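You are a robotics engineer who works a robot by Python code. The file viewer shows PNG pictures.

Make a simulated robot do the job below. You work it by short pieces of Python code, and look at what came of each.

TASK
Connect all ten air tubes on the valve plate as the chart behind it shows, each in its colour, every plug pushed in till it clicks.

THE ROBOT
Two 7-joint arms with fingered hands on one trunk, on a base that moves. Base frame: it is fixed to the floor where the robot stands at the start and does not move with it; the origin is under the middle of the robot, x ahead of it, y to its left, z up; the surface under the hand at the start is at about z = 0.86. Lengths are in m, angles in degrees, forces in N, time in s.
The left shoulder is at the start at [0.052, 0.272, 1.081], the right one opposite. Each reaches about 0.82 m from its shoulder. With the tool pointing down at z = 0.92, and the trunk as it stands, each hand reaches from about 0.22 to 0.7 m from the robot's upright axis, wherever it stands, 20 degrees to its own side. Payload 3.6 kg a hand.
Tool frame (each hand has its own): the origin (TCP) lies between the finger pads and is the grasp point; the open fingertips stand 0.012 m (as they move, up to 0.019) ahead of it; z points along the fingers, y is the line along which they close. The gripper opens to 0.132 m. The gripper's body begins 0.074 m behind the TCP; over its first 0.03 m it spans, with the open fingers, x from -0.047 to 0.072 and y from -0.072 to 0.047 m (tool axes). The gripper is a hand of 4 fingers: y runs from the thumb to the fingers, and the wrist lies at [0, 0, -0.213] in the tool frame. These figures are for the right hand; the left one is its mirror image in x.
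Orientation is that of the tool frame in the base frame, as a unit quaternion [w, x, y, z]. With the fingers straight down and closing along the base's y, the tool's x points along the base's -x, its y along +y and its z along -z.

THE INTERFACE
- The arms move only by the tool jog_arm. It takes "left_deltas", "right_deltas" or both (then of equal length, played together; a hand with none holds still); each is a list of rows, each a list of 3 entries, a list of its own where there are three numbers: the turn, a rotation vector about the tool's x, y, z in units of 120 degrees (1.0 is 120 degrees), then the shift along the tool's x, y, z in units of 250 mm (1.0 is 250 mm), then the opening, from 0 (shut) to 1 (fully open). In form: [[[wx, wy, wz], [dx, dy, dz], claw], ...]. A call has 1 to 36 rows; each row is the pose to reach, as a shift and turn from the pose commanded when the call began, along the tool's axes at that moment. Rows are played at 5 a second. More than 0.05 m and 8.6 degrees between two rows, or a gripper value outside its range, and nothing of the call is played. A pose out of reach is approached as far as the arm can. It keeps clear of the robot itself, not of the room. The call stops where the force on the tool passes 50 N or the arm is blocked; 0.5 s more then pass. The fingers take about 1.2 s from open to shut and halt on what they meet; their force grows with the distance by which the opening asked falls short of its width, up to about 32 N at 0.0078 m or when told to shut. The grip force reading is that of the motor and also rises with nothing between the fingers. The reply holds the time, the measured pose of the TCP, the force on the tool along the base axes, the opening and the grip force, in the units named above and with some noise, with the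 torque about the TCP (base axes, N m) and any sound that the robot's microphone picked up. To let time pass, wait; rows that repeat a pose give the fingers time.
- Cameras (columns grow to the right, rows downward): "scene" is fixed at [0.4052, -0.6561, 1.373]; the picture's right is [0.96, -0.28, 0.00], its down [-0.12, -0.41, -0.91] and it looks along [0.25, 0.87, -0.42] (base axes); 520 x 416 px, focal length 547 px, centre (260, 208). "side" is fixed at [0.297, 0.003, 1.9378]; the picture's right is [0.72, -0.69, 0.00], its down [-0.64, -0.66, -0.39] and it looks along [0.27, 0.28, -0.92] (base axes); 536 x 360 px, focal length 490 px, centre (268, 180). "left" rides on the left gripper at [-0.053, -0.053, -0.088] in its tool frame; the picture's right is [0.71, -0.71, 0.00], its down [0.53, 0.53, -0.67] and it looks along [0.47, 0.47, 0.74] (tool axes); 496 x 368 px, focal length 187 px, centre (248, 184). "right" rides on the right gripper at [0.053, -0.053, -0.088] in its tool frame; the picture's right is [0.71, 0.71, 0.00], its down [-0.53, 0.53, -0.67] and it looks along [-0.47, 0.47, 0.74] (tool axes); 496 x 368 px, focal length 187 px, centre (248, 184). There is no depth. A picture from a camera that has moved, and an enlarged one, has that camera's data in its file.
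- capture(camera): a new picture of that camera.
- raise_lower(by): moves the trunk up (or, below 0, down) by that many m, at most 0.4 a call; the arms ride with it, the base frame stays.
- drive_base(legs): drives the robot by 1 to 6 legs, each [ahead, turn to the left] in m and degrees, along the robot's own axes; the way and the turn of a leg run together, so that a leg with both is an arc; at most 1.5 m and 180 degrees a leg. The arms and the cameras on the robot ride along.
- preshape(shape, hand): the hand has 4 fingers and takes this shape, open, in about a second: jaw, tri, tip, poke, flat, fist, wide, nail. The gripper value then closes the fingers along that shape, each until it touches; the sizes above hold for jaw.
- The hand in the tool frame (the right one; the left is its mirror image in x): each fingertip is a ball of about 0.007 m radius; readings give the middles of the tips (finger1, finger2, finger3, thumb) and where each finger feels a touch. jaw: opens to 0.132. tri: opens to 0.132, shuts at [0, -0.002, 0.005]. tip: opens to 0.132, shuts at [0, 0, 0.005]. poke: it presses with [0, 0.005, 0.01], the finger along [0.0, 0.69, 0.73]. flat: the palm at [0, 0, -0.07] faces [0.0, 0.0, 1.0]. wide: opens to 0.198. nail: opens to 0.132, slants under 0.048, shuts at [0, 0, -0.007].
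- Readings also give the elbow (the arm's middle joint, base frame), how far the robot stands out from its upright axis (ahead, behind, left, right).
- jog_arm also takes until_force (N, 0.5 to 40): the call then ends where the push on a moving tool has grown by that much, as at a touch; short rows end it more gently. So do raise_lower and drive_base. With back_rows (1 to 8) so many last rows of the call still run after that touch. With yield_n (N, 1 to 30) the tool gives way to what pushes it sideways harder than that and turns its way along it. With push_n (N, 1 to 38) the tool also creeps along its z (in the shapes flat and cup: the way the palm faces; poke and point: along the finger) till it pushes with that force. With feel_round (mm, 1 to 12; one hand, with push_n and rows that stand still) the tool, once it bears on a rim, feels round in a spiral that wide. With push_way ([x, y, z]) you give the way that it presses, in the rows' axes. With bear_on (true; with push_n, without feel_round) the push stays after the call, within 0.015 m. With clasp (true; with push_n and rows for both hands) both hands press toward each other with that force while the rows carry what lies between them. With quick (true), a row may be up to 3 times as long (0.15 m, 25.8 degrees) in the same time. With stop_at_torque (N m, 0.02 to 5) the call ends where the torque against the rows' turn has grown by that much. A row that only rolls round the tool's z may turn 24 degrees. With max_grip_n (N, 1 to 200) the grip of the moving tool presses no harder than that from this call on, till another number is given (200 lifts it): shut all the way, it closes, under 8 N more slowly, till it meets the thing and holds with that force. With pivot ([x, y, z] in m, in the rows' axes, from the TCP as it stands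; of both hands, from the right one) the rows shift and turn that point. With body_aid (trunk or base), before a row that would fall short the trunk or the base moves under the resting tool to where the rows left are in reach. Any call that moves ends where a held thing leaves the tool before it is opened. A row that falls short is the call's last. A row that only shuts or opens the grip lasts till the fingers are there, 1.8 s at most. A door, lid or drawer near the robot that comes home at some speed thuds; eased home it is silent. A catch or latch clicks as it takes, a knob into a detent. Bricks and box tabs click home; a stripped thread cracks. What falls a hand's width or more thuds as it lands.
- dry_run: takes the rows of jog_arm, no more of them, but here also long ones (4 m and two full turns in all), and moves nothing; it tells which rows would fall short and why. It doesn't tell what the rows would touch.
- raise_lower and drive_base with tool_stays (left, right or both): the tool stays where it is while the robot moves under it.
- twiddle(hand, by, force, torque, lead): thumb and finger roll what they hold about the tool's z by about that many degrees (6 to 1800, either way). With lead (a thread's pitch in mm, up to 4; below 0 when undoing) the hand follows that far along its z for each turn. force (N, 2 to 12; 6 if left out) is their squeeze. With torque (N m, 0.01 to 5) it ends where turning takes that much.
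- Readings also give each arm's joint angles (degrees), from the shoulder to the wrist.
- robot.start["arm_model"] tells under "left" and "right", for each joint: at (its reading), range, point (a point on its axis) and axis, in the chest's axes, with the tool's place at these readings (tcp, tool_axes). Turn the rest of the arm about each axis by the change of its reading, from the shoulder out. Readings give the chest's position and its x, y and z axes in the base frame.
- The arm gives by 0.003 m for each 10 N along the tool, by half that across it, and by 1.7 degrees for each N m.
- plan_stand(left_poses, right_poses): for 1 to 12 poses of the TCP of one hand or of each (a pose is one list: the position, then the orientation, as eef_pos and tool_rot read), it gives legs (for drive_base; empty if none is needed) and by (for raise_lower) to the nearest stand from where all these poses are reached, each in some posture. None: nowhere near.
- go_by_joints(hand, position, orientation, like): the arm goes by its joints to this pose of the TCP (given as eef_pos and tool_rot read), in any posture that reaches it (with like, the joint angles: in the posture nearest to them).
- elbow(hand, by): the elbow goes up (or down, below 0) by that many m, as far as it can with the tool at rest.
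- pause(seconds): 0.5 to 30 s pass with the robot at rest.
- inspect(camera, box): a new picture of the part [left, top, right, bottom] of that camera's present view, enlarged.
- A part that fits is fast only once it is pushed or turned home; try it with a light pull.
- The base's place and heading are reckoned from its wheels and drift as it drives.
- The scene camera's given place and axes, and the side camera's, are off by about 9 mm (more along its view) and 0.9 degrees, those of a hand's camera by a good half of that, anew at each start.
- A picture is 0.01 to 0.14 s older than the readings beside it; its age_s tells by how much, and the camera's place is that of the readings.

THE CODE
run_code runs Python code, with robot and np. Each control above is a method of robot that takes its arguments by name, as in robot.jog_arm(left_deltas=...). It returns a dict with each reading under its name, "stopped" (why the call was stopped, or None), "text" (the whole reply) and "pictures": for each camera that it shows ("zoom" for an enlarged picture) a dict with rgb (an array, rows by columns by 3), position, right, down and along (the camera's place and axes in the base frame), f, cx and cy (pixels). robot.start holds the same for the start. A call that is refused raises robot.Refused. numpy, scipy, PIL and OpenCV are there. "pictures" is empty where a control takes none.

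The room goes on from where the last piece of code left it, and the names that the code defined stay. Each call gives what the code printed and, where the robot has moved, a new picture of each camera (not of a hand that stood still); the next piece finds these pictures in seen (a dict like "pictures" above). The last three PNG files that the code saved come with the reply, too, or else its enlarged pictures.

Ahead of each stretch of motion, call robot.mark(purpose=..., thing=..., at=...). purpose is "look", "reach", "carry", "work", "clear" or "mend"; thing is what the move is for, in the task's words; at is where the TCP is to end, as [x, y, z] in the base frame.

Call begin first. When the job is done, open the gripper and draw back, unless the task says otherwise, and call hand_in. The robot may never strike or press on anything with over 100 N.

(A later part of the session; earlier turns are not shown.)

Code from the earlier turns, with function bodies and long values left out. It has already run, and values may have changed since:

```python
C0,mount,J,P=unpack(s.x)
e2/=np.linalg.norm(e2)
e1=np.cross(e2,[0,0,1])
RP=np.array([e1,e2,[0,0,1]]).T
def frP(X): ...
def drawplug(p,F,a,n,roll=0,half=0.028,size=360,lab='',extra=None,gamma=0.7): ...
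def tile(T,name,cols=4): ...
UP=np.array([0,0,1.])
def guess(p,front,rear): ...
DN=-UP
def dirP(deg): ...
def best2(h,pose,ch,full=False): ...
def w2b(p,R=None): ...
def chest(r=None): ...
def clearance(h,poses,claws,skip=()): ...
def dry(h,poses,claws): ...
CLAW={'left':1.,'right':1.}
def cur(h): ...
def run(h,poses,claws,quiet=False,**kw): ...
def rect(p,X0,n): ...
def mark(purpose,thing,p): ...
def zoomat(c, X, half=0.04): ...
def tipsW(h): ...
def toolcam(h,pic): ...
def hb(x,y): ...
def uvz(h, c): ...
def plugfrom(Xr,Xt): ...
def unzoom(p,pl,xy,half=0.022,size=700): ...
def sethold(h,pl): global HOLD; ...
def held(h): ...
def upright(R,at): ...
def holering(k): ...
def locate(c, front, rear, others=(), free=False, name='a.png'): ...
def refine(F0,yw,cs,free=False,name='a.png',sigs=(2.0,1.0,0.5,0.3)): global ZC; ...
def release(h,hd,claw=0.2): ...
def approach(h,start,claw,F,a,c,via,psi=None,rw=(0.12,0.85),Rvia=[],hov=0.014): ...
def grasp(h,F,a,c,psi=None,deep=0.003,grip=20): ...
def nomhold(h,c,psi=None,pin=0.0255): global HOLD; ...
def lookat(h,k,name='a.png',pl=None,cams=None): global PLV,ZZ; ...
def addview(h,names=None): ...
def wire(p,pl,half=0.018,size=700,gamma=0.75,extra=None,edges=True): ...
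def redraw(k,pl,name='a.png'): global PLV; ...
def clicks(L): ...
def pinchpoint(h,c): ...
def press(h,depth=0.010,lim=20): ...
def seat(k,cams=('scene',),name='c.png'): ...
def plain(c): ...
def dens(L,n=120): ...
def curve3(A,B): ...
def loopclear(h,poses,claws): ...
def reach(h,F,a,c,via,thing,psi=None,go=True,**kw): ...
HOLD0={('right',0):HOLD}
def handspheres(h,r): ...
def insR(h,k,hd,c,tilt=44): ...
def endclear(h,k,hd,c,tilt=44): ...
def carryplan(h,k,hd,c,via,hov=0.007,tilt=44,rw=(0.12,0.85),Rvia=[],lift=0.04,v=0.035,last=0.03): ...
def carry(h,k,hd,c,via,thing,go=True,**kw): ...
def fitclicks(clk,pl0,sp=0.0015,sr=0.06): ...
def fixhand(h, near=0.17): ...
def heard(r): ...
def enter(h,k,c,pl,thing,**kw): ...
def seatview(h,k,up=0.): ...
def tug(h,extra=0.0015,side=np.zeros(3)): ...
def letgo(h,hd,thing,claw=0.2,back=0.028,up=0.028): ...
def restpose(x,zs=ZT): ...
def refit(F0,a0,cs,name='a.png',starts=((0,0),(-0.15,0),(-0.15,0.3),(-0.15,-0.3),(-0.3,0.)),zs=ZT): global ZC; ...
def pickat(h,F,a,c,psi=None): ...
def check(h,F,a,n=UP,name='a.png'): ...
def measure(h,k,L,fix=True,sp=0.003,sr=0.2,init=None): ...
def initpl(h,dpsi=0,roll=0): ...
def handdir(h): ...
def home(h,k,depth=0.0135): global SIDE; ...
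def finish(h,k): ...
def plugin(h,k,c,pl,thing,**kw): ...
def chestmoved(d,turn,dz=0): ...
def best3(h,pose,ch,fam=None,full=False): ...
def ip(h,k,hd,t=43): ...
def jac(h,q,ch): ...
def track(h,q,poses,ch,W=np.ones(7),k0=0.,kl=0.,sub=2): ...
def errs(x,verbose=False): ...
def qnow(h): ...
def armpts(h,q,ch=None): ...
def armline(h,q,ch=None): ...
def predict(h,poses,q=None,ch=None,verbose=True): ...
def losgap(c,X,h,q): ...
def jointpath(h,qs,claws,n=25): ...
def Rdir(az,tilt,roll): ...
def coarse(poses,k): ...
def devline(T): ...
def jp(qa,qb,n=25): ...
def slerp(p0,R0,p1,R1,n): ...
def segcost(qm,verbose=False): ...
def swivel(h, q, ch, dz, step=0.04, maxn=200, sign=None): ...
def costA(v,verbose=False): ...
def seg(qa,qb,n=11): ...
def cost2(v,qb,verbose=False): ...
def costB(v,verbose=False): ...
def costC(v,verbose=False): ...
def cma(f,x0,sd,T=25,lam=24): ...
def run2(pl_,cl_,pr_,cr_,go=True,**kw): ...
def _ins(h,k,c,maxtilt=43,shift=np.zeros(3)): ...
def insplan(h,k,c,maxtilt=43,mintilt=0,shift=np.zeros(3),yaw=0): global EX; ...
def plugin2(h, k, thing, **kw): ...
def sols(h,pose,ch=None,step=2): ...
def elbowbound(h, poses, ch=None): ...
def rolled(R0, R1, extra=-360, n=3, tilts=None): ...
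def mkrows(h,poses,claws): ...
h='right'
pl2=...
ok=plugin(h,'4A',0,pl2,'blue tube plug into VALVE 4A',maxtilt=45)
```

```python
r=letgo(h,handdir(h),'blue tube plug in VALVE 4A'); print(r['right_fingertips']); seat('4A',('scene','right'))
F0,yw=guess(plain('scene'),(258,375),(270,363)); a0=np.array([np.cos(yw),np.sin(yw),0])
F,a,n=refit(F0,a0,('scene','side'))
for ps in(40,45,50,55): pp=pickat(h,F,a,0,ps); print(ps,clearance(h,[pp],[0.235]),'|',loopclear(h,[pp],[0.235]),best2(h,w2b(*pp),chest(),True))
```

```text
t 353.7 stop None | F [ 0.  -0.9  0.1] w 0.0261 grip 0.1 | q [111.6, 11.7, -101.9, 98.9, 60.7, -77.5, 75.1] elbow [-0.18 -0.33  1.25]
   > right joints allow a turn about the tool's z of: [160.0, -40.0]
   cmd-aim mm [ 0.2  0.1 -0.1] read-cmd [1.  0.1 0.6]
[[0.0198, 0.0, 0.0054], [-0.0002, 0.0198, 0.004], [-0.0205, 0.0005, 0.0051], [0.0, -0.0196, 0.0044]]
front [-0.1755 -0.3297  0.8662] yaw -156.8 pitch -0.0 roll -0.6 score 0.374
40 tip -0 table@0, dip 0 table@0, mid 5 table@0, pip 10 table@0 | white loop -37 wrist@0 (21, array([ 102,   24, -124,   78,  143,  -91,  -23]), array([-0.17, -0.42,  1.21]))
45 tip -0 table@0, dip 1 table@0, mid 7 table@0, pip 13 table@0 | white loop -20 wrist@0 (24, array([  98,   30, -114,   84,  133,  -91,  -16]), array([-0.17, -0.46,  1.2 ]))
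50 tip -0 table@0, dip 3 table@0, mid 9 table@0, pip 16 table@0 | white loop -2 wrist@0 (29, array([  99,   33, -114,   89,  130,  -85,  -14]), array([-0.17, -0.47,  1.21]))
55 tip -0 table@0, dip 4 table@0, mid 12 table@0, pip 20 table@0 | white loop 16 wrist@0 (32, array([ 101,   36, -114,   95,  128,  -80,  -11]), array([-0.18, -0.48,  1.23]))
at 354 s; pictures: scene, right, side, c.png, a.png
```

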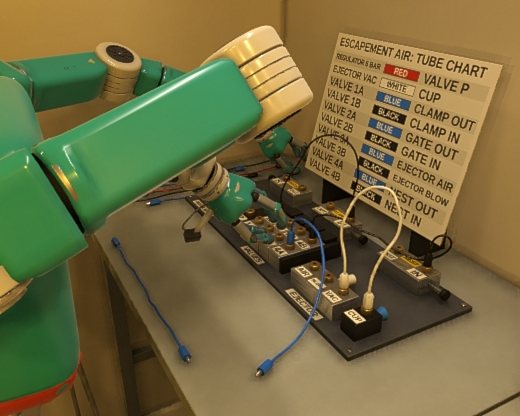

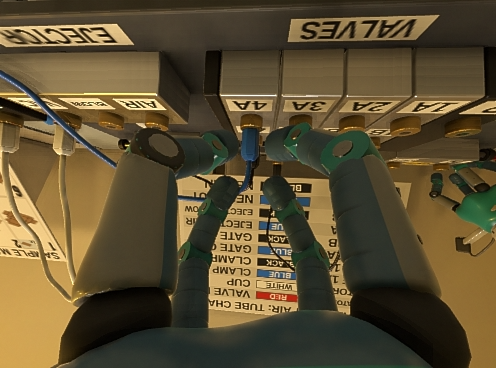

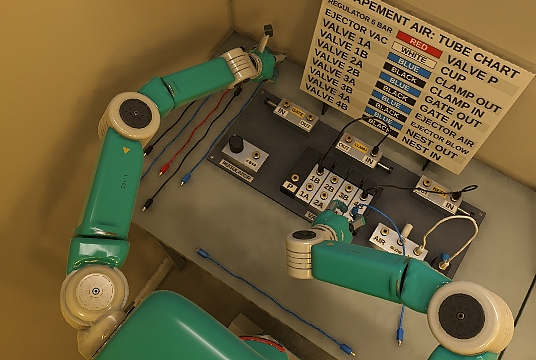

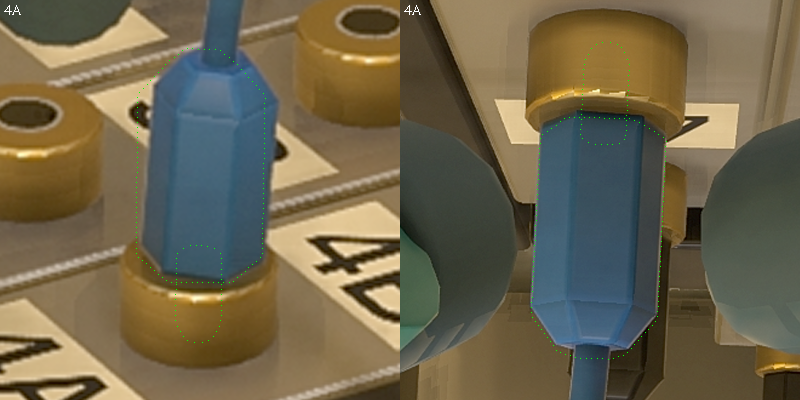

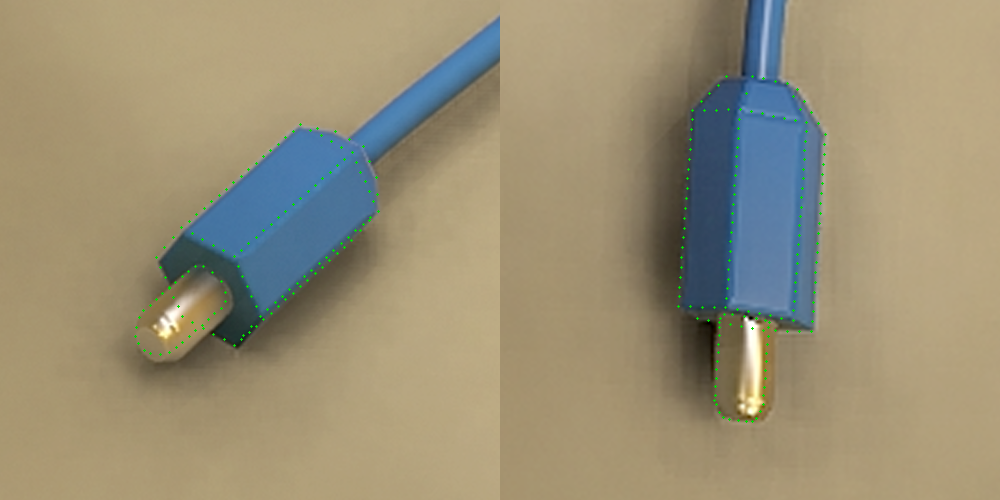

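```python
for hd in(155,162,170,178,186): endclear(h,'NOUT',dirP(hd),0,42)
r=reach(h,F,a,0,[frP([-0.10,-0.14,0.965]),frP([-0.18,-0.28,0.96])],'blue tube 4A to NEST OUT, free plug',psi=51,rw=(0.15,0.85),go=False)
po,cl=approach(h,cur(h),CLAW[h],F,a,0,[frP([-0.10,-0.14,0.965]),frP([-0.18,-0.28,0.96])],51,rw=(0.15,0.85)); Q=predict(h,po)
```

```text
NOUT seated: tip 2 NOUT@0, dip 3 block@0, mid 13 block@0 | loops clear | (34, array([ 93,  11, -94,  54,  58, -71,  50]), array([-0.17, -0.36,  1.15]))
NOUT seated: tip 2 NOUT@0, dip 3 block@0, mid 12 block@0, cam 19 block@0 | loops clear | (38, array([ 93,  16, -94,  61,  56, -67,  47]), array([-0.16, -0.39,  1.16]))
NOUT seated: tip 2 NOUT@0, dip 3 block@0, mid 10 block@0, cam 16 AIR@0 | white loop 17 wrist@0 | (43, array([ 92,  20, -94,  67,  55, -62,  43]), array([-0.16, -0.41,  1.16]))
NOUT seated: tip 2 NOUT@0, dip 3 block@0, mid 9 block@0, cam 17 block@0 | white loop -1 wrist@0 | (47, array([ 91,  24, -94,  71,  54, -57,  37]), array([-0.16, -0.43,  1.16]))
NOUT seated: tip 2 NOUT@0, dip 3 block@0, mid 8 block@0, cam 15 BLOW@0, pip 18 block@0 | white loop -18 wrist@0 | (50, array([ 91,  28, -94,  74,  55, -51,  30]), array([-0.17, -0.45,  1.17]))
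17 tip 14 table@16, dip 17 table@16 | white loop 7 wrist@16 | every row is in reach
   model: end q [92, 37, -101, 92, 122, -93, -7] elbow [-0.17 -0.5   1.19] maxY -0.341 minZ 1.188 margin 19 minq2 13 err 0.0 other arm 0.33 forearm-loop 0.021 white
at 354 s; pictures: scene, side
```

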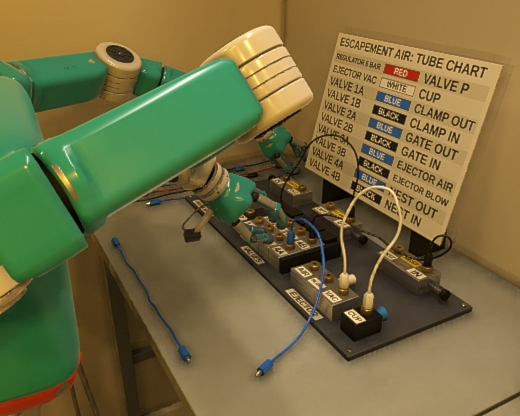

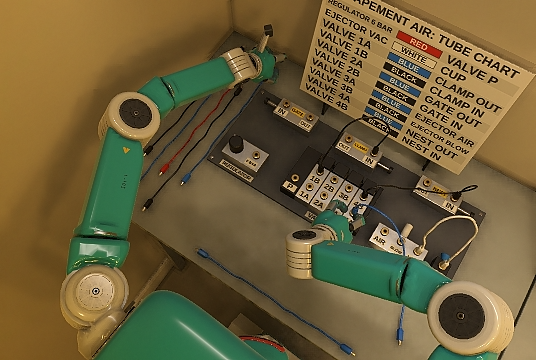

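```python
r=reach(h,F,a,0,[frP([-0.10,-0.14,0.965]),frP([-0.18,-0.28,0.96])],'blue tube 4A to NEST OUT, free plug',psi=51,rw=(0.15,0.85))
F2,a2=check(h,F,a,n)
```

```text
17 tip 14 table@16, dip 17 table@16 | white loop 7 wrist@16 | every row is in reach
t 357.6 stop None | F [-0.3  0.7  0.1] w 0.0303 grip 0.0 | q [89.8, 37.9, -96.8, 92.1, 119.6, -95.7, -5.2] elbow [-0.18 -0.5   1.18]
   > right joints allow a turn about the tool's z of: [210.0, -170.0]
   cmd-aim mm [-0.1 -0.1 -0. ] read-cmd [-0.9 -0.6  0. ]
   moved mm [ 0.5 -0.2  0. ] deg 0.1 score 0.352
at 358 s; pictures: scene, right, side, a.png
```

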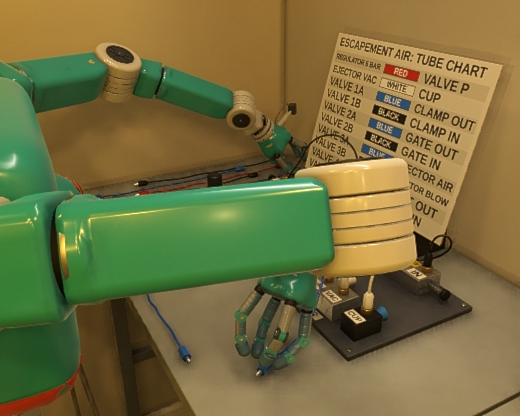

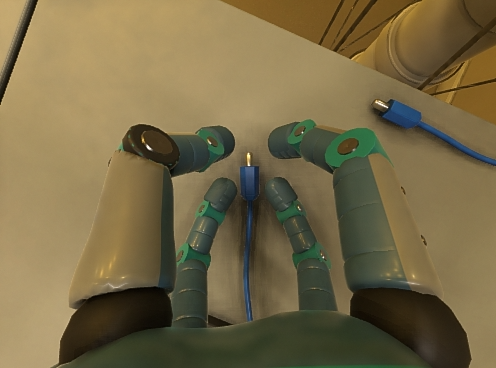

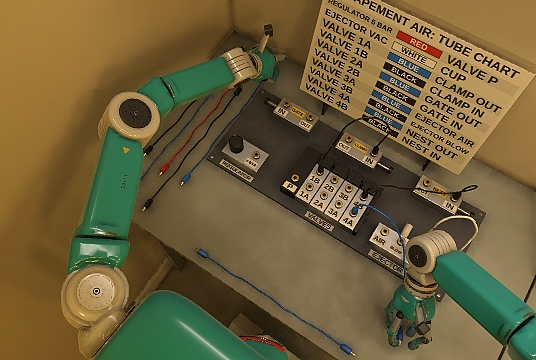

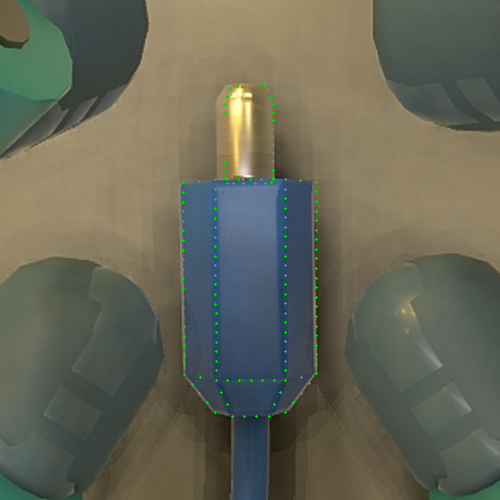

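```python
r=grasp(h,F2,a2,0,psi=51,deep=0.002)
HOLD=HOLD0[('right',0)]
via=[frP(v) for v in [(-0.14,-0.24,0.975),(-0.03,-0.185,0.985),(0.08,-0.2,0.975)]]
po,cl=carryplan(h,'NOUT',dirP(168),0,via,tilt=42,rw=(0.06,0.55))
print(len(po),clearance(h,po[2:],cl[2:]),'|',loopclear(h,po[3:],cl[3:]),'|',dry(h,po,cl)); Q=predict(h,po[:])
```

```text
t 374.4 stop None | F [ 0.8 -0.8  0.4] w 0.0227 grip 19.8 | q [88.2, 36.7, -97.3, 90.6, 118.1, -94.8, -5.9] elbow [-0.18 -0.5   1.17]
   > left_mean force: [-0.14, 0.43, -0.28]
   > right_mean force: [-0.27, -0.5, 1.08]
   > right_touch: [-, [-0.0042, 0.0114, 0.0084], [-0.0123, 0.0034, 0.0066], -]
   > right joints allow a turn about the tool's z of: [210.0, -170.0]
   cmd-aim mm [ 0.1 -0.   0.2] read-cmd [-0.7  0.7  1.4]
   tips [[0.001, -0.0001, -0.0034], [0.0007, 0.0121, 0.0021], [-0.0146, -0.0003, 0.0035], [0.0004, -0.0083, 0.0005]]
22 tip 16 NOUT@19 | loops clear | every row is in reach
   model: end q [99, 20, -102, 65, 64, -59, 45] elbow [-0.16 -0.4   1.2 ] maxY -0.399 minZ 1.173 margin 19 minq2 20 err 0.0 other arm 0.40 forearm-loop 0.019 white
at 376 s; pictures: scene, right, side
```

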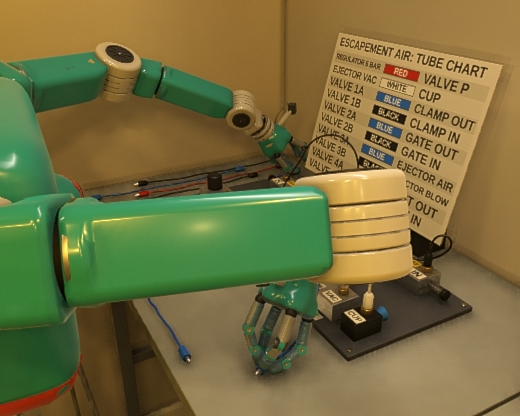

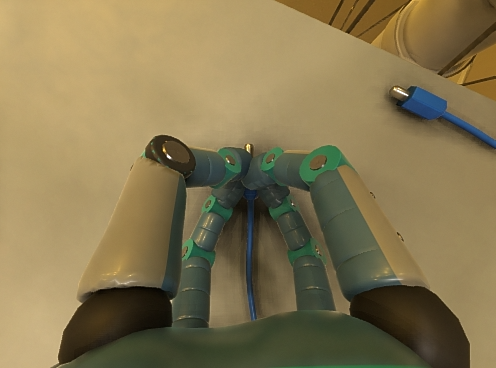

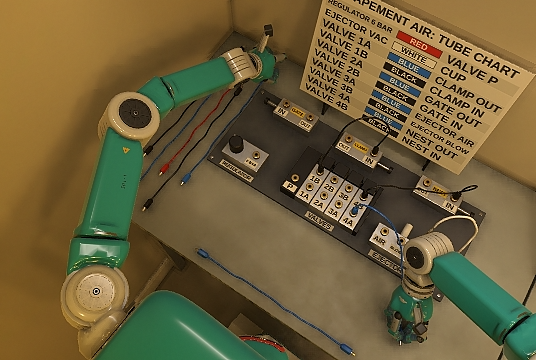

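```python
r=carry(h,'NOUT',dirP(168),0,via,'blue tube 4A to NEST OUT',tilt=42,rw=(0.06,0.55))
```

```text
22 tip 16 NOUT@19 | white loop 6 wrist@0 | every row is in reach
t 382.6 stop None | F [ 0.1 -0.3 -0.3] w 0.0227 grip 19.8 | q [100.9, 19.5, -104.9, 66.2, 65.8, -57.8, 46.6] elbow [-0.17 -0.4   1.2 ]
   > right_touch: [-, [-0.0034, 0.0105, 0.0084], [-0.0124, 0.0028, 0.007], -]
   > right joints allow a turn about the tool's z of: [170.0, -220.0]
   cmd-aim mm [-0.1  0.1  0.2] read-cmd [ 0.2 -0.3 -1.5]
   tips [[0.0008, 0.0001, -0.004], [0.0007, 0.0121, 0.0021], [-0.0146, -0.0003, 0.0035], [0.0004, -0.0083, 0.0005]]
at 384 s; pictures: scene, right, side, a.png
```

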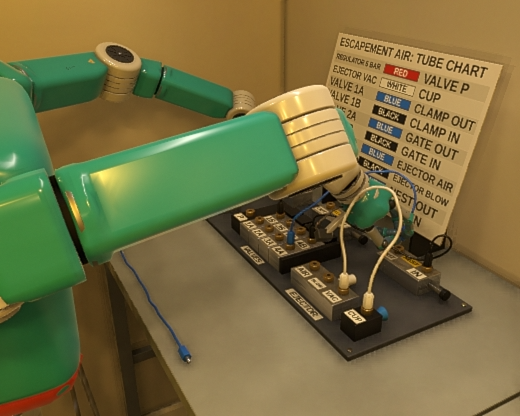

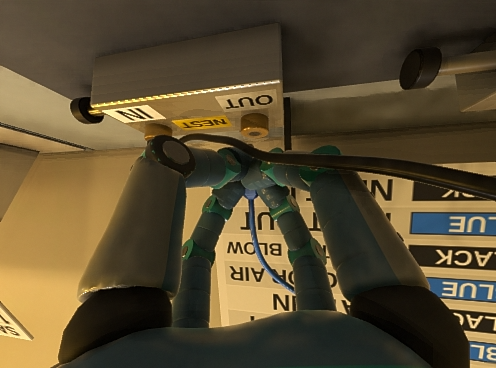

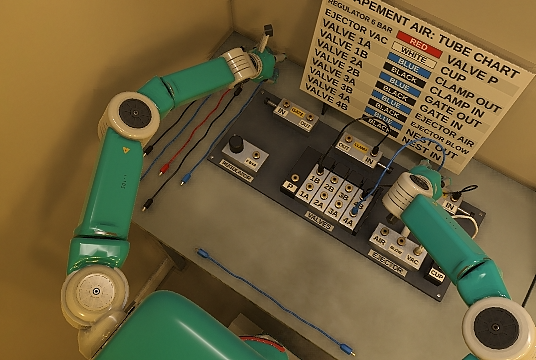

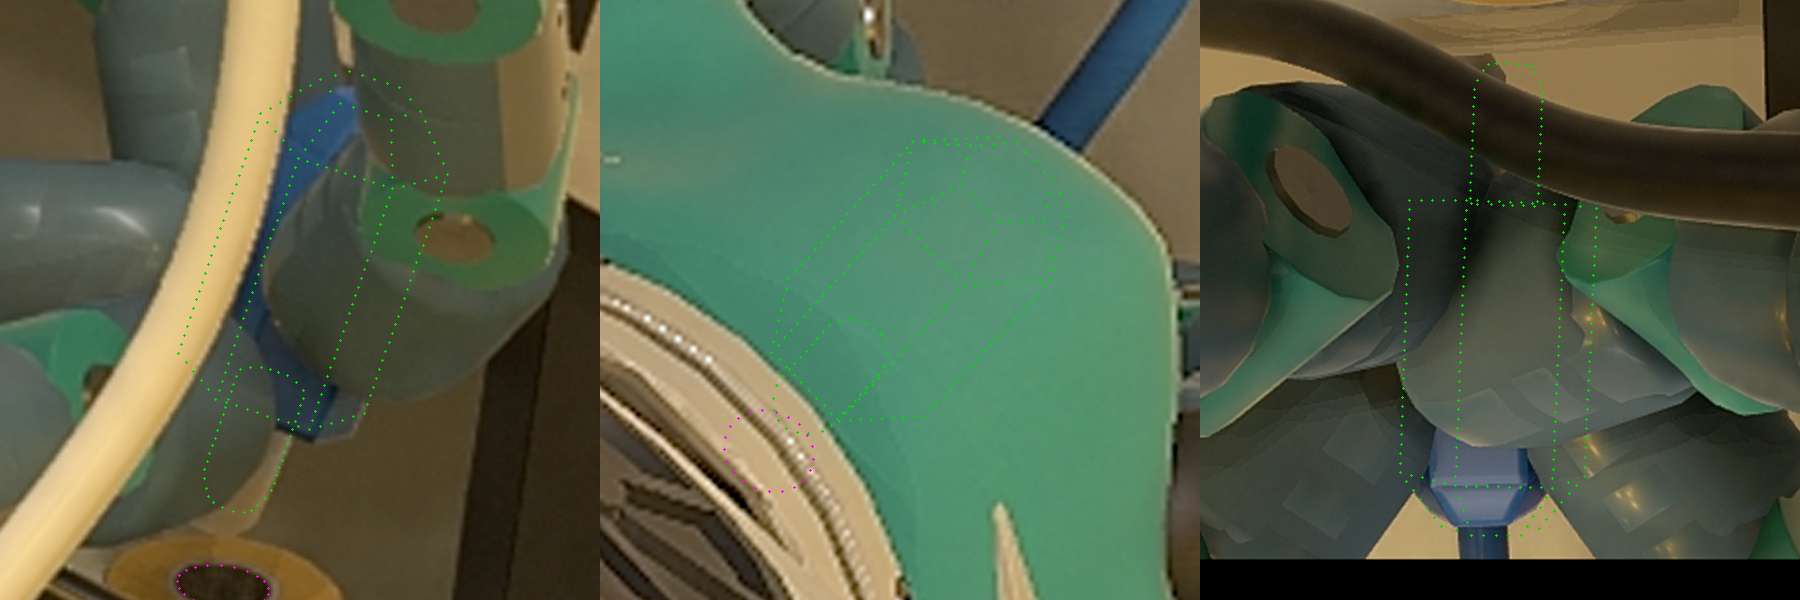

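```python
pl2=measure(h,'NOUT',[('pinsil',(1505,72)),('pinsil',(1480,53)),('sh',(1430,483)),('sh',(1524,485)),('rear',(1452,525)),('rear',(1510,527)),('tip',(228,522)),('pinsil',(283,462)),('pinsil',(262,508)),('front',(312,441)),('front',(355,432)),('rear',(345,88))],init=initpl(h,4,0))
z=zoomat('right',P['NOUT']+0.012*UP,0.03); z2=zoomat('scene',P['NOUT']+0.01*UP,0.03)
tile([wire(z2,pl2,0.036,800,0.6,holering('NOUT')),wire(z,pl2,0.03,800,0.5,holering('NOUT'))],'b.png',2)
```

```text
ports ['NOUT'] shift [-0.  -0.3  0. ] [-0.1  0.  -0.3] res px 0.0
res [-0.  -0.1 -0.   0.1  0.3 -0.2  0.2  0.3 -0.3  0.1 -0.3 -0.3  0.1 -0.2
  0.2  0.5  0.2  0.1 -0.  -0. ] tip sd mm [0.4 0.3 0.1]
tip - port mm [-3.3 -2.5  7.1] axis [-0.267  0.035 -0.963]
at 388 s; pictures: a.png, b.png
```

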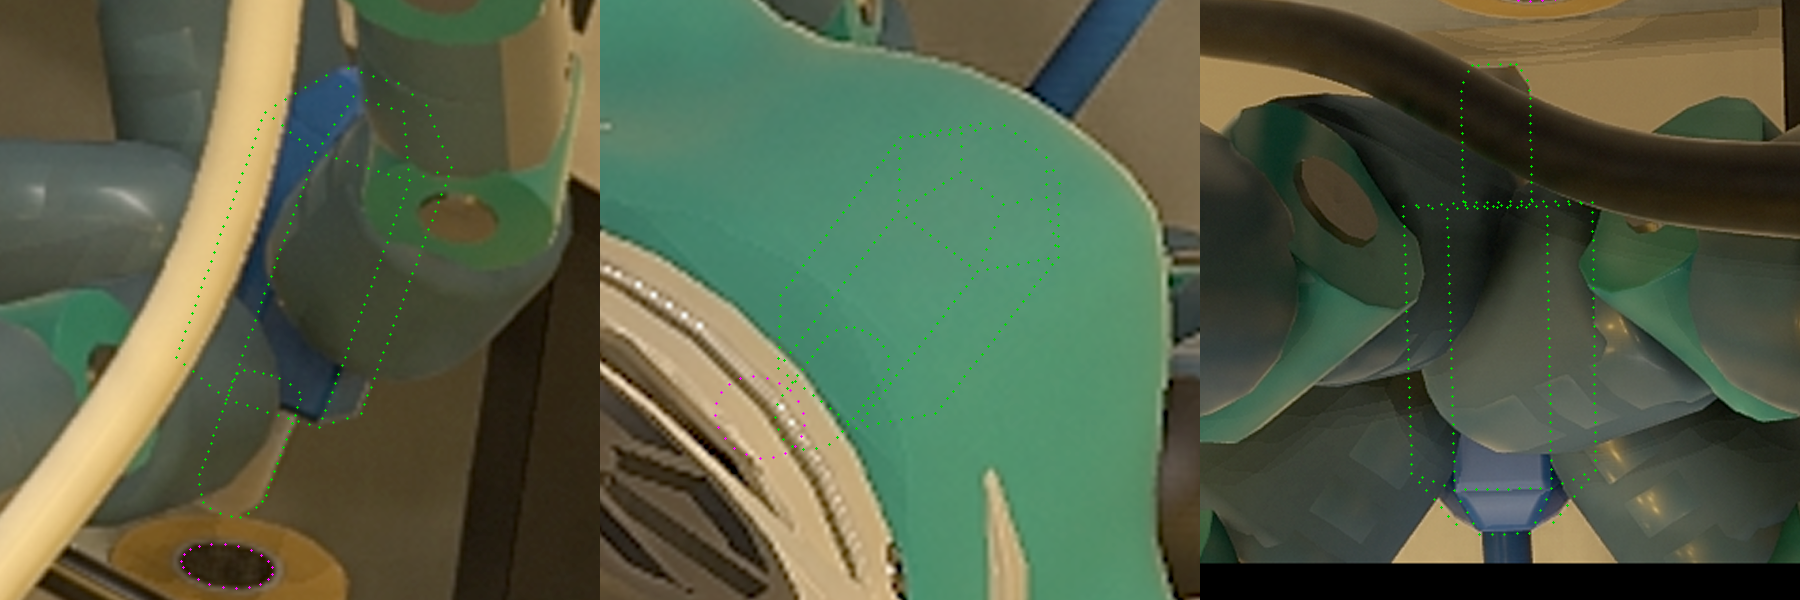

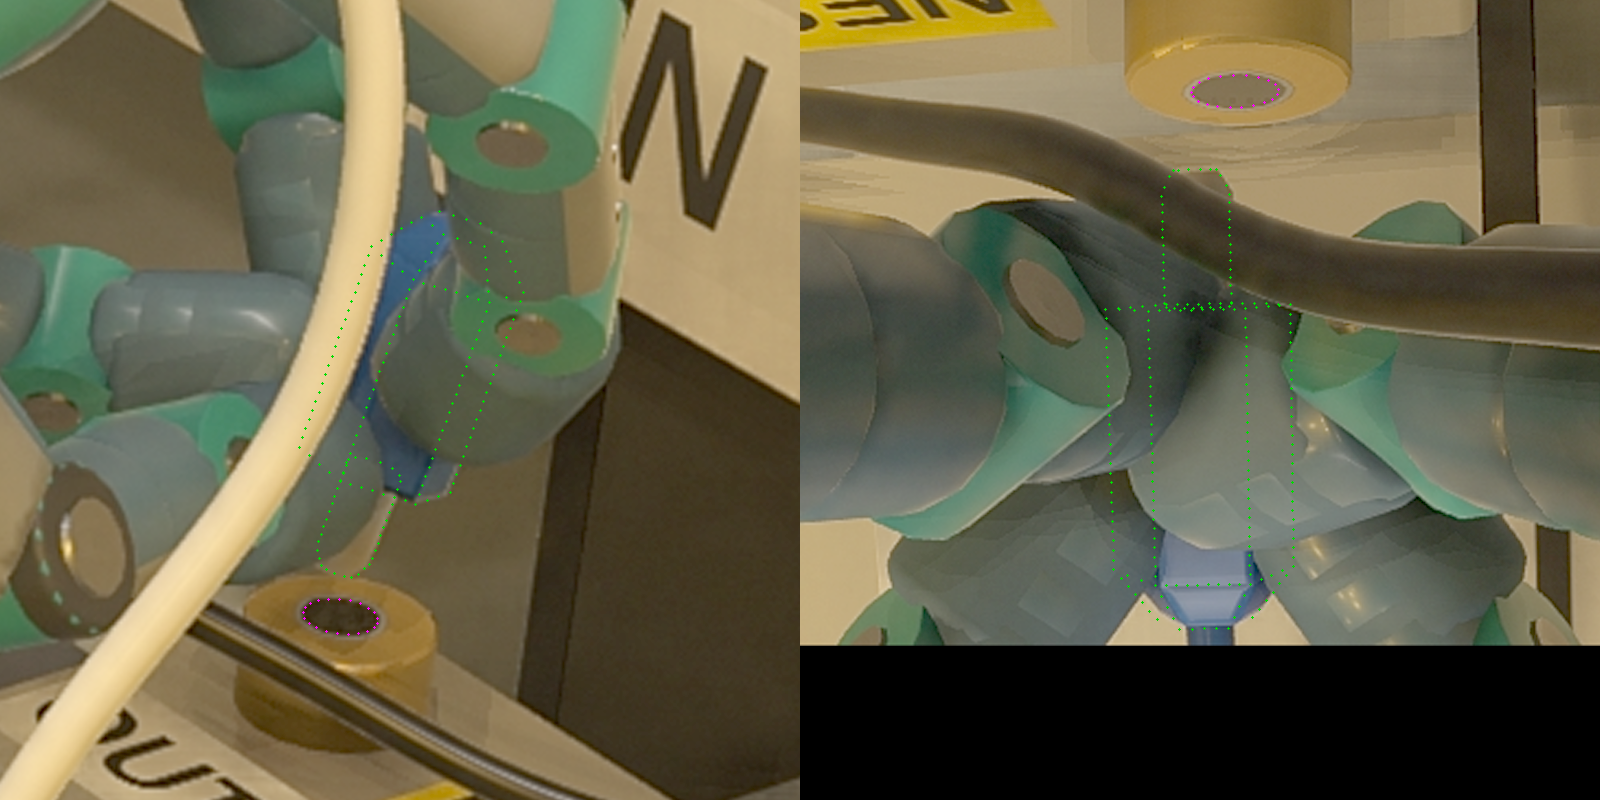

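```python
ok=plugin(h,'NOUT',0,pl2,'blue tube plug into NEST OUT',maxtilt=42); print(ok)
```

```text
lever 0.0238 hand tilt 57.6 left to the hole 15.6
10 tip 7 NOUT@7, dip 13 block@9, mid 18 block@9
t 391.0 stop None | F [ 3.1 -0.6  4.3] w 0.018 grip 20.2 | q [99.9, 18.8, -105.1, 66.2, 63.9, -57.5, 49.0] elbow [-0.17 -0.39  1.2 ]
   > right_touch: [-, [-0.0026, 0.011, 0.0082], [-0.0115, 0.0029, 0.0073], -]
   > right joints allow a turn about the tool's z of: [170.0, -220.0]
   cmd-aim mm [ 0.1  0.  -0.1] read-cmd [ 2.5 -1.   1.4]
t 394.5 stop None | F [-0.1 -1.  15.7] w 0.0 grip 32.5 | q [99.2, 18.9, -105.3, 67.6, 61.6, -57.1, 51.3] elbow [-0.17 -0.39  1.2 ]
   > right_touch: [-, [-0.0027, 0.01, 0.0099], [-0.0126, 0.0032, 0.0079], [-0.0005, 0.0029, -0.0014]]
   > right joints allow a turn about the tool's z of: [170.0, -230.0]
   > heard: snap
   cmd-aim mm [-0.  -0.   0.1] read-cmd [1.4 0.2 9.1]
   tips [[-0.0177, 0.0001, -0.0129], [-0.0005, 0.0101, 0.0058], [-0.0131, 0.0005, 0.0061], [0.0003, 0.0043, -0.0021]]
t 395.8 stop None | F [-3.7  3.6  4.5] w 0.0 grip 32.0 | q [99.3, 19.1, -104.6, 67.3, 63.3, -57.3, 49.5] elbow [-0.17 -0.4   1.2 ]
   > right joints allow a turn about the tool's z of: [170.0, -220.0]
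   cmd-aim mm [-0.2  0.1  0.2] read-cmd [-3.   3.   1.1]
PULL NOT FELT
False
at 396 s; pictures: scene, right, side, a.png
```

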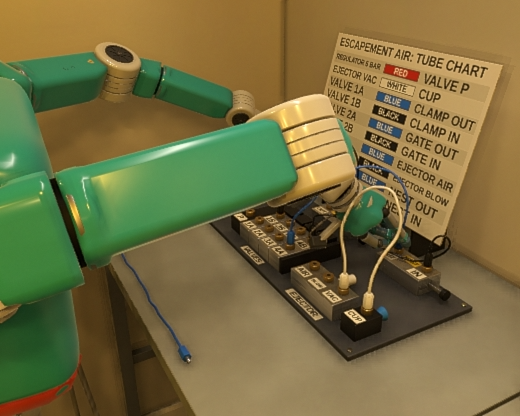

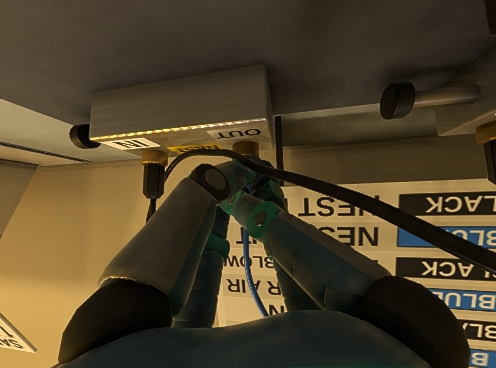

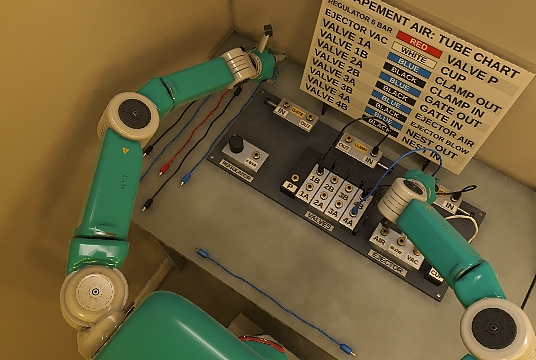

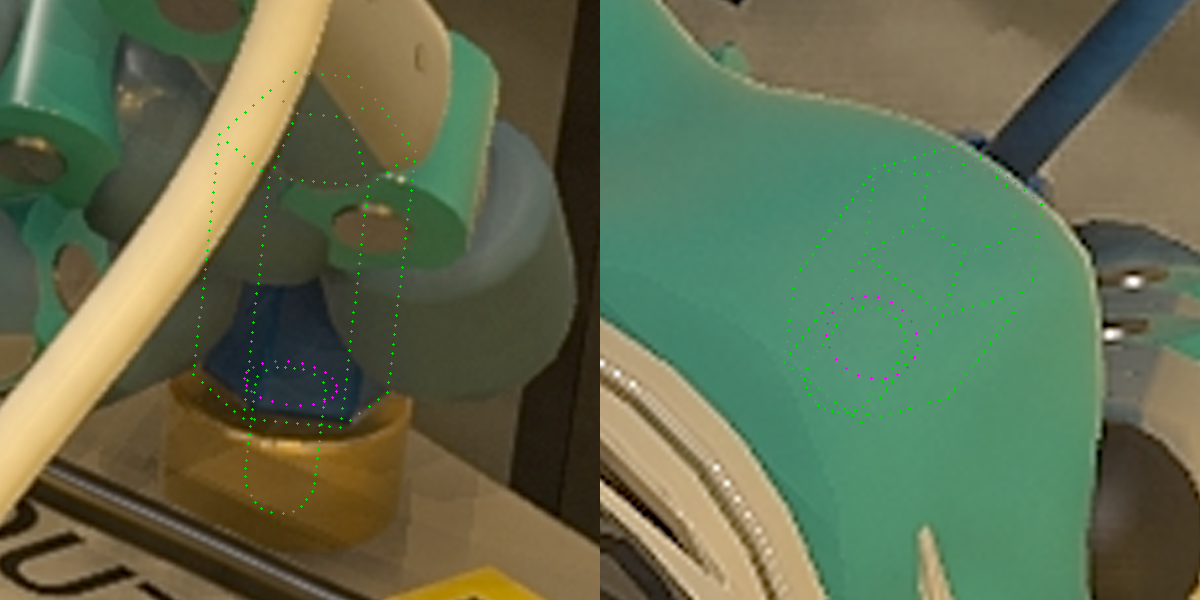

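```python
p,R=cur(h); hd=handdir(h)
po=[(p,R),(p,R),(p+0.001*UP,R),(p+0.006*UP+0.002*hd,R),(p+0.014*UP+0.01*hd,R),(p+0.024*UP+0.022*hd,R),(p+0.03*UP+0.028*hd,R)]; cl=[0.1,0.17]+[0.21]*5
mark('clear','blue tube plug in NEST OUT',po[-1][0]); r=run(h,po,cl); print(r['right_fingertips']); seat('NOUT',('scene','right','side'))
```

```text
t 399.5 stop None | F [ 0.1  0.2 -0.1] w 0.0279 grip 0.1 | q [102.9, 23.0, -102.9, 76.8, 63.3, -62.1, 53.5] elbow [-0.17 -0.41  1.22]
   > right joints allow a turn about the tool's z of: [170.0, -230.0]
   cmd-aim mm [ 0.   0.  -0.1] read-cmd [-1.  -1.1 -0.7]
[[0.0211, 0.0, 0.0059], [-0.0002, 0.0192, 0.0048], [-0.0209, 0.0002, 0.0054], [0.0001, -0.0202, 0.0046]]
at 399 s; pictures: scene, right, side, c.png
```

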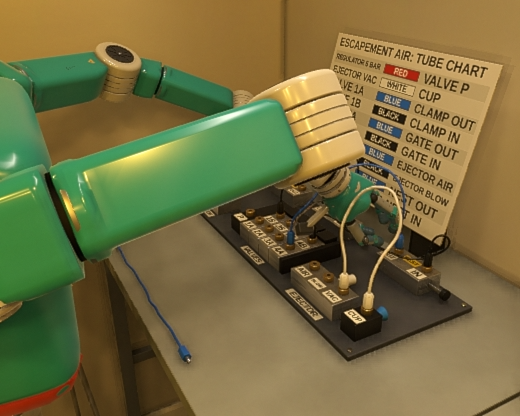

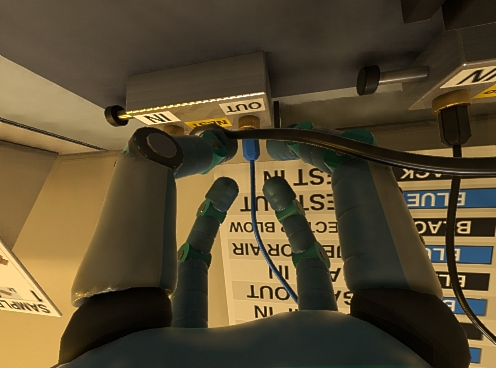

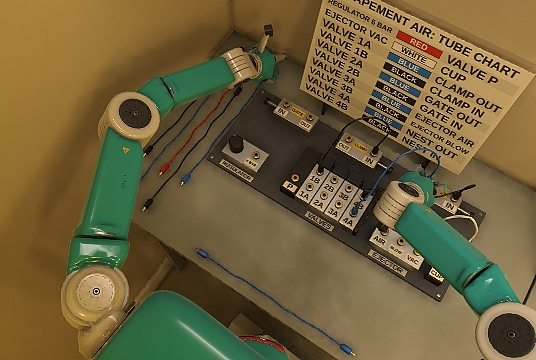

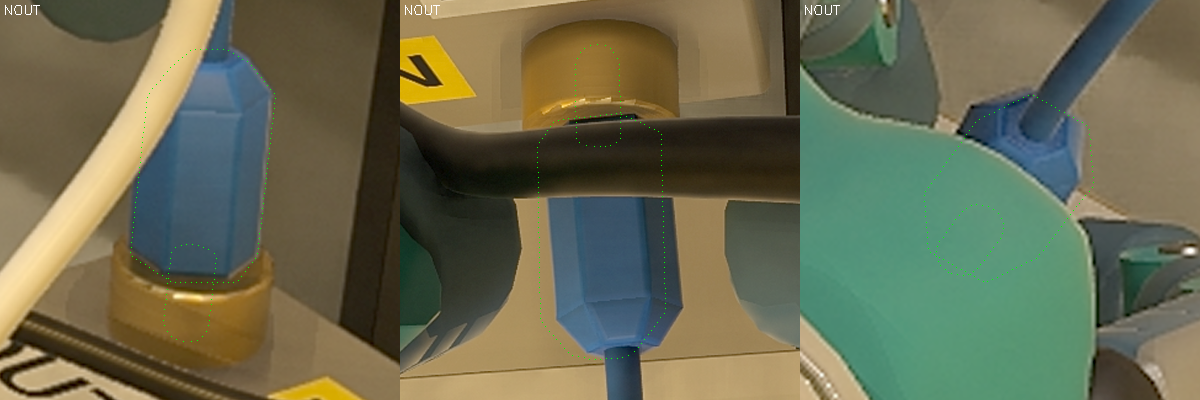

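```python
T=[]
for k,c in [('CIN','right'),('4B','scene'),('4A','scene'),('NIN','scene'),('VAC','scene'),('CUP','scene'),('1B','side'),('CIN','side'),('4B','side'),('4A','side'),('NIN','side'),('CUP','side')]:
    z=zoomat(c,P[k]+0.008*UP,0.03 if c in('left','right') else 0.005); T.append(drawplug(z,P[k],DN,-e1,0,half=0.022,size=400,lab=k+' '+c))
tile(T,'a.png',4)
```

```text
at 399 s; pictures: a.png
```

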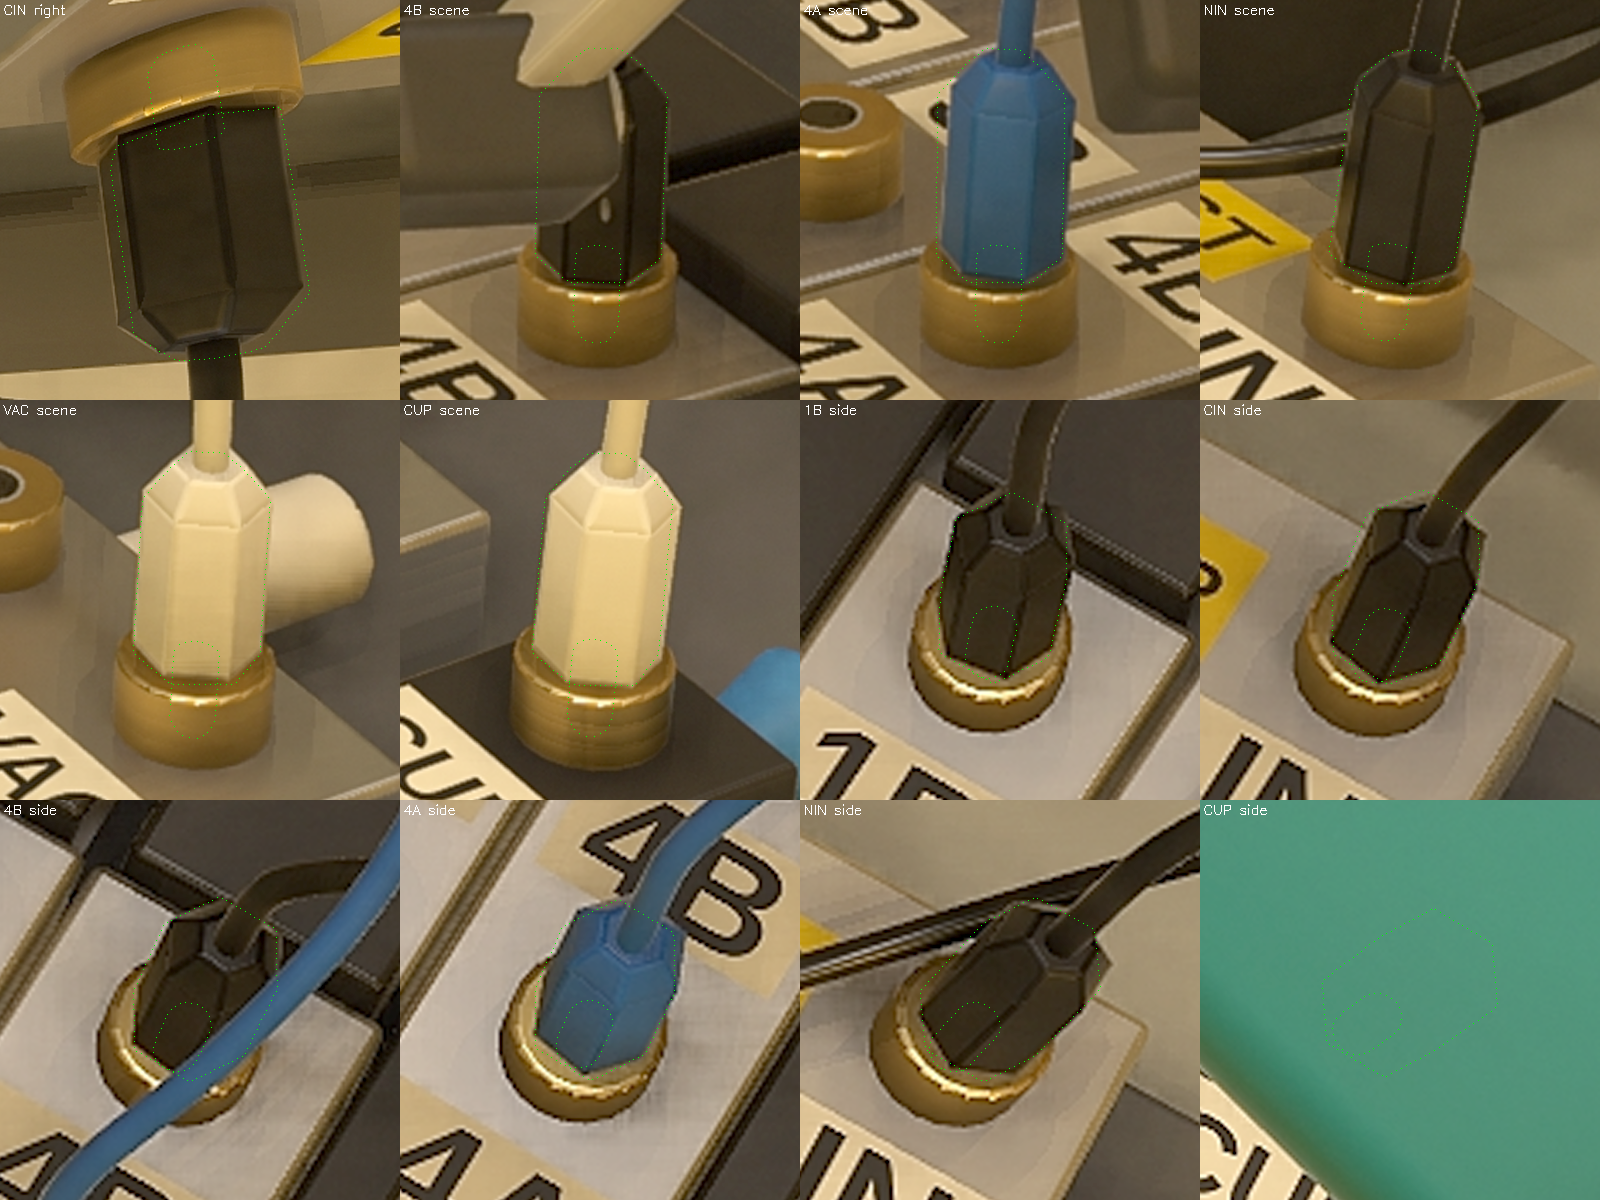

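```python
p,R=cur(h); u_,v_,z_=uvz(h,0); g=-0.0093*u_+0.003*z_
pe=P['NOUT']+0.0145*UP+0.0012*e2-R@g; print(((pe-p)@RP*1000).round(1)); hd=handdir(h)
po=[(p+(pe-p)*f+e*UP,R) for f,e in((0.2,0.002),(0.55,0.005),(0.85,0.004),(1,0.0))]+[(pe,R)]; cl=[0.2,0.19,0.18,0.17,0]
print(clearance(h,po,cl,skip=('NOUT',)))
mark('mend','blue tube plug in NEST OUT, pull check',pe); r=run(h,po,cl,max_grip_n=14); print(r['right_fingertips'])
seatview(h,'NOUT')
```

```text
[ 30.6  -5.4 -31.2]
tip 0 block@3, dip 3 block@3, mid 13 block@3
t 401.5 stop None | F [-10.7   0.4   6.1] w 0.0002 grip 0.0 | q [98.2, 18.8, -103.2, 66.1, 62.6, -58.0, 48.5] elbow [-0.16 -0.4   1.19]
   > right_touch: [-, [-0.0038, 0.0084, 0.0096], [-0.0044, 0.0012, 0.0067], -]
   > right joints allow a turn about the tool's z of: [170.0, -220.0]
   cmd-aim mm [ 0.9 -0.2 -0.9] read-cmd [-6.1  1.9  0.5]
[[0.0067, -0.0003, 0.0077], [-0.0002, 0.011, 0.0067], [-0.0046, -0.0002, 0.0024], [0.0004, -0.0078, 0.0088]]
at 402 s; pictures: scene, right, side, a.png
```

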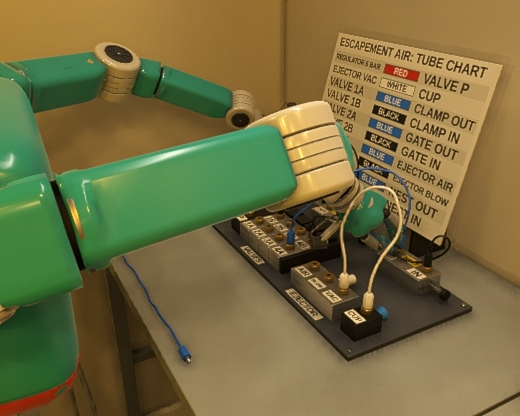

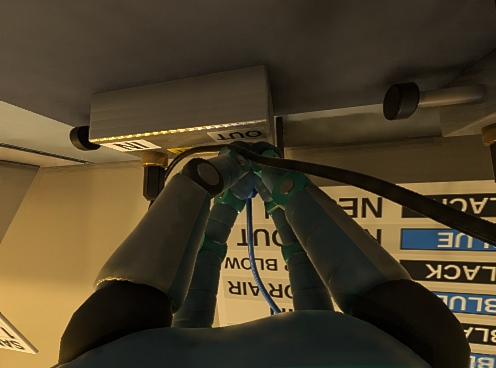

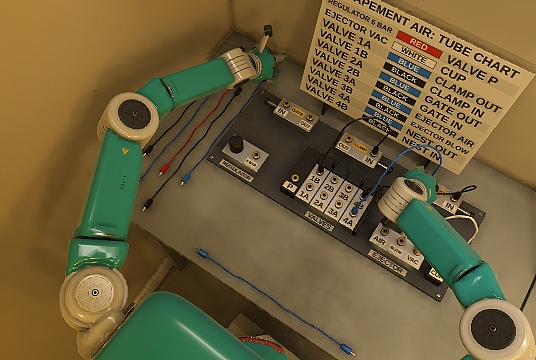

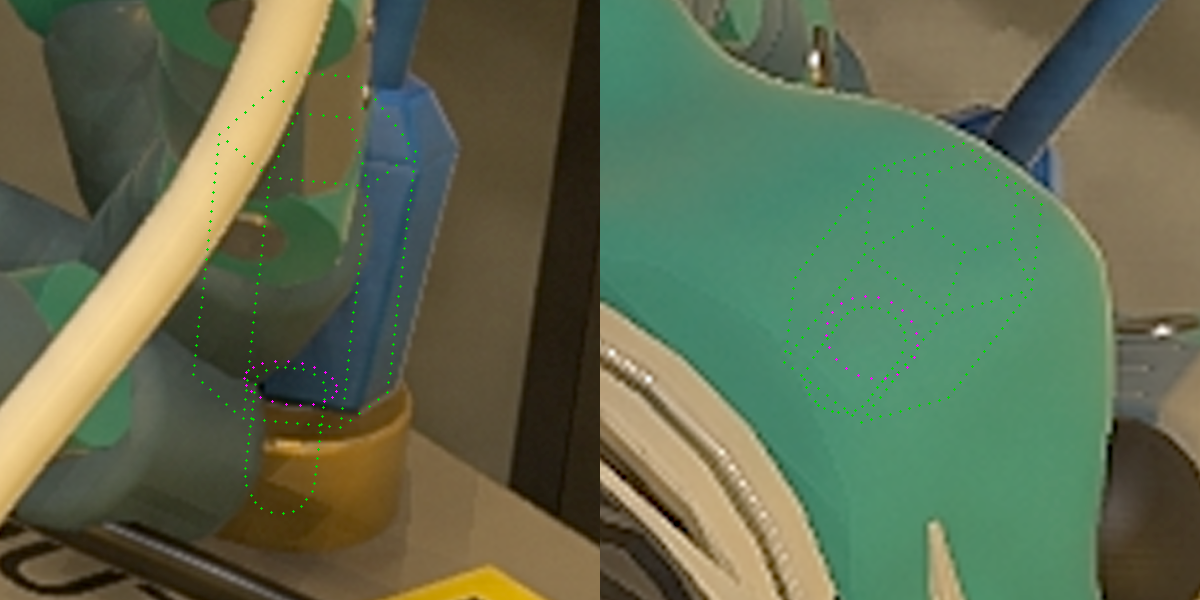

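```python
p,R=cur(h); hd=handdir(h)
po=[(p+0.003*hd+0.002*UP,R),(p+0.007*hd+0.005*UP,R),(p+0.012*hd+0.01*UP,R),(p+0.016*hd+0.014*UP,R)]; cl=[0.12,0.2,0.235,0.235]
mark('mend','blue tube plug in NEST OUT, pull check',po[-1][0]); r=run(h,po,cl); print(r['right_fingertips']); seat('NOUT',('scene','right','side'))
```

```text
t 402.9 stop None | F [ 0.4  0.9 -0.6] w 0.0316 grip 0.1 | q [101.1, 20.6, -104.2, 71.2, 63.5, -59.4, 51.4] elbow [-0.17 -0.4   1.21]
   > right joints allow a turn about the tool's z of: [170.0, -230.0]
   cmd-aim mm [-0.6  0.   0.8] read-cmd [-1.6 -0.3 -0.4]
[[0.0228, 0.0, 0.0049], [0.0003, 0.0219, 0.0048], [-0.0239, -0.0009, 0.005], [0.0006, -0.0217, 0.0051]]
at 403 s; pictures: scene, right, side, c.png
```

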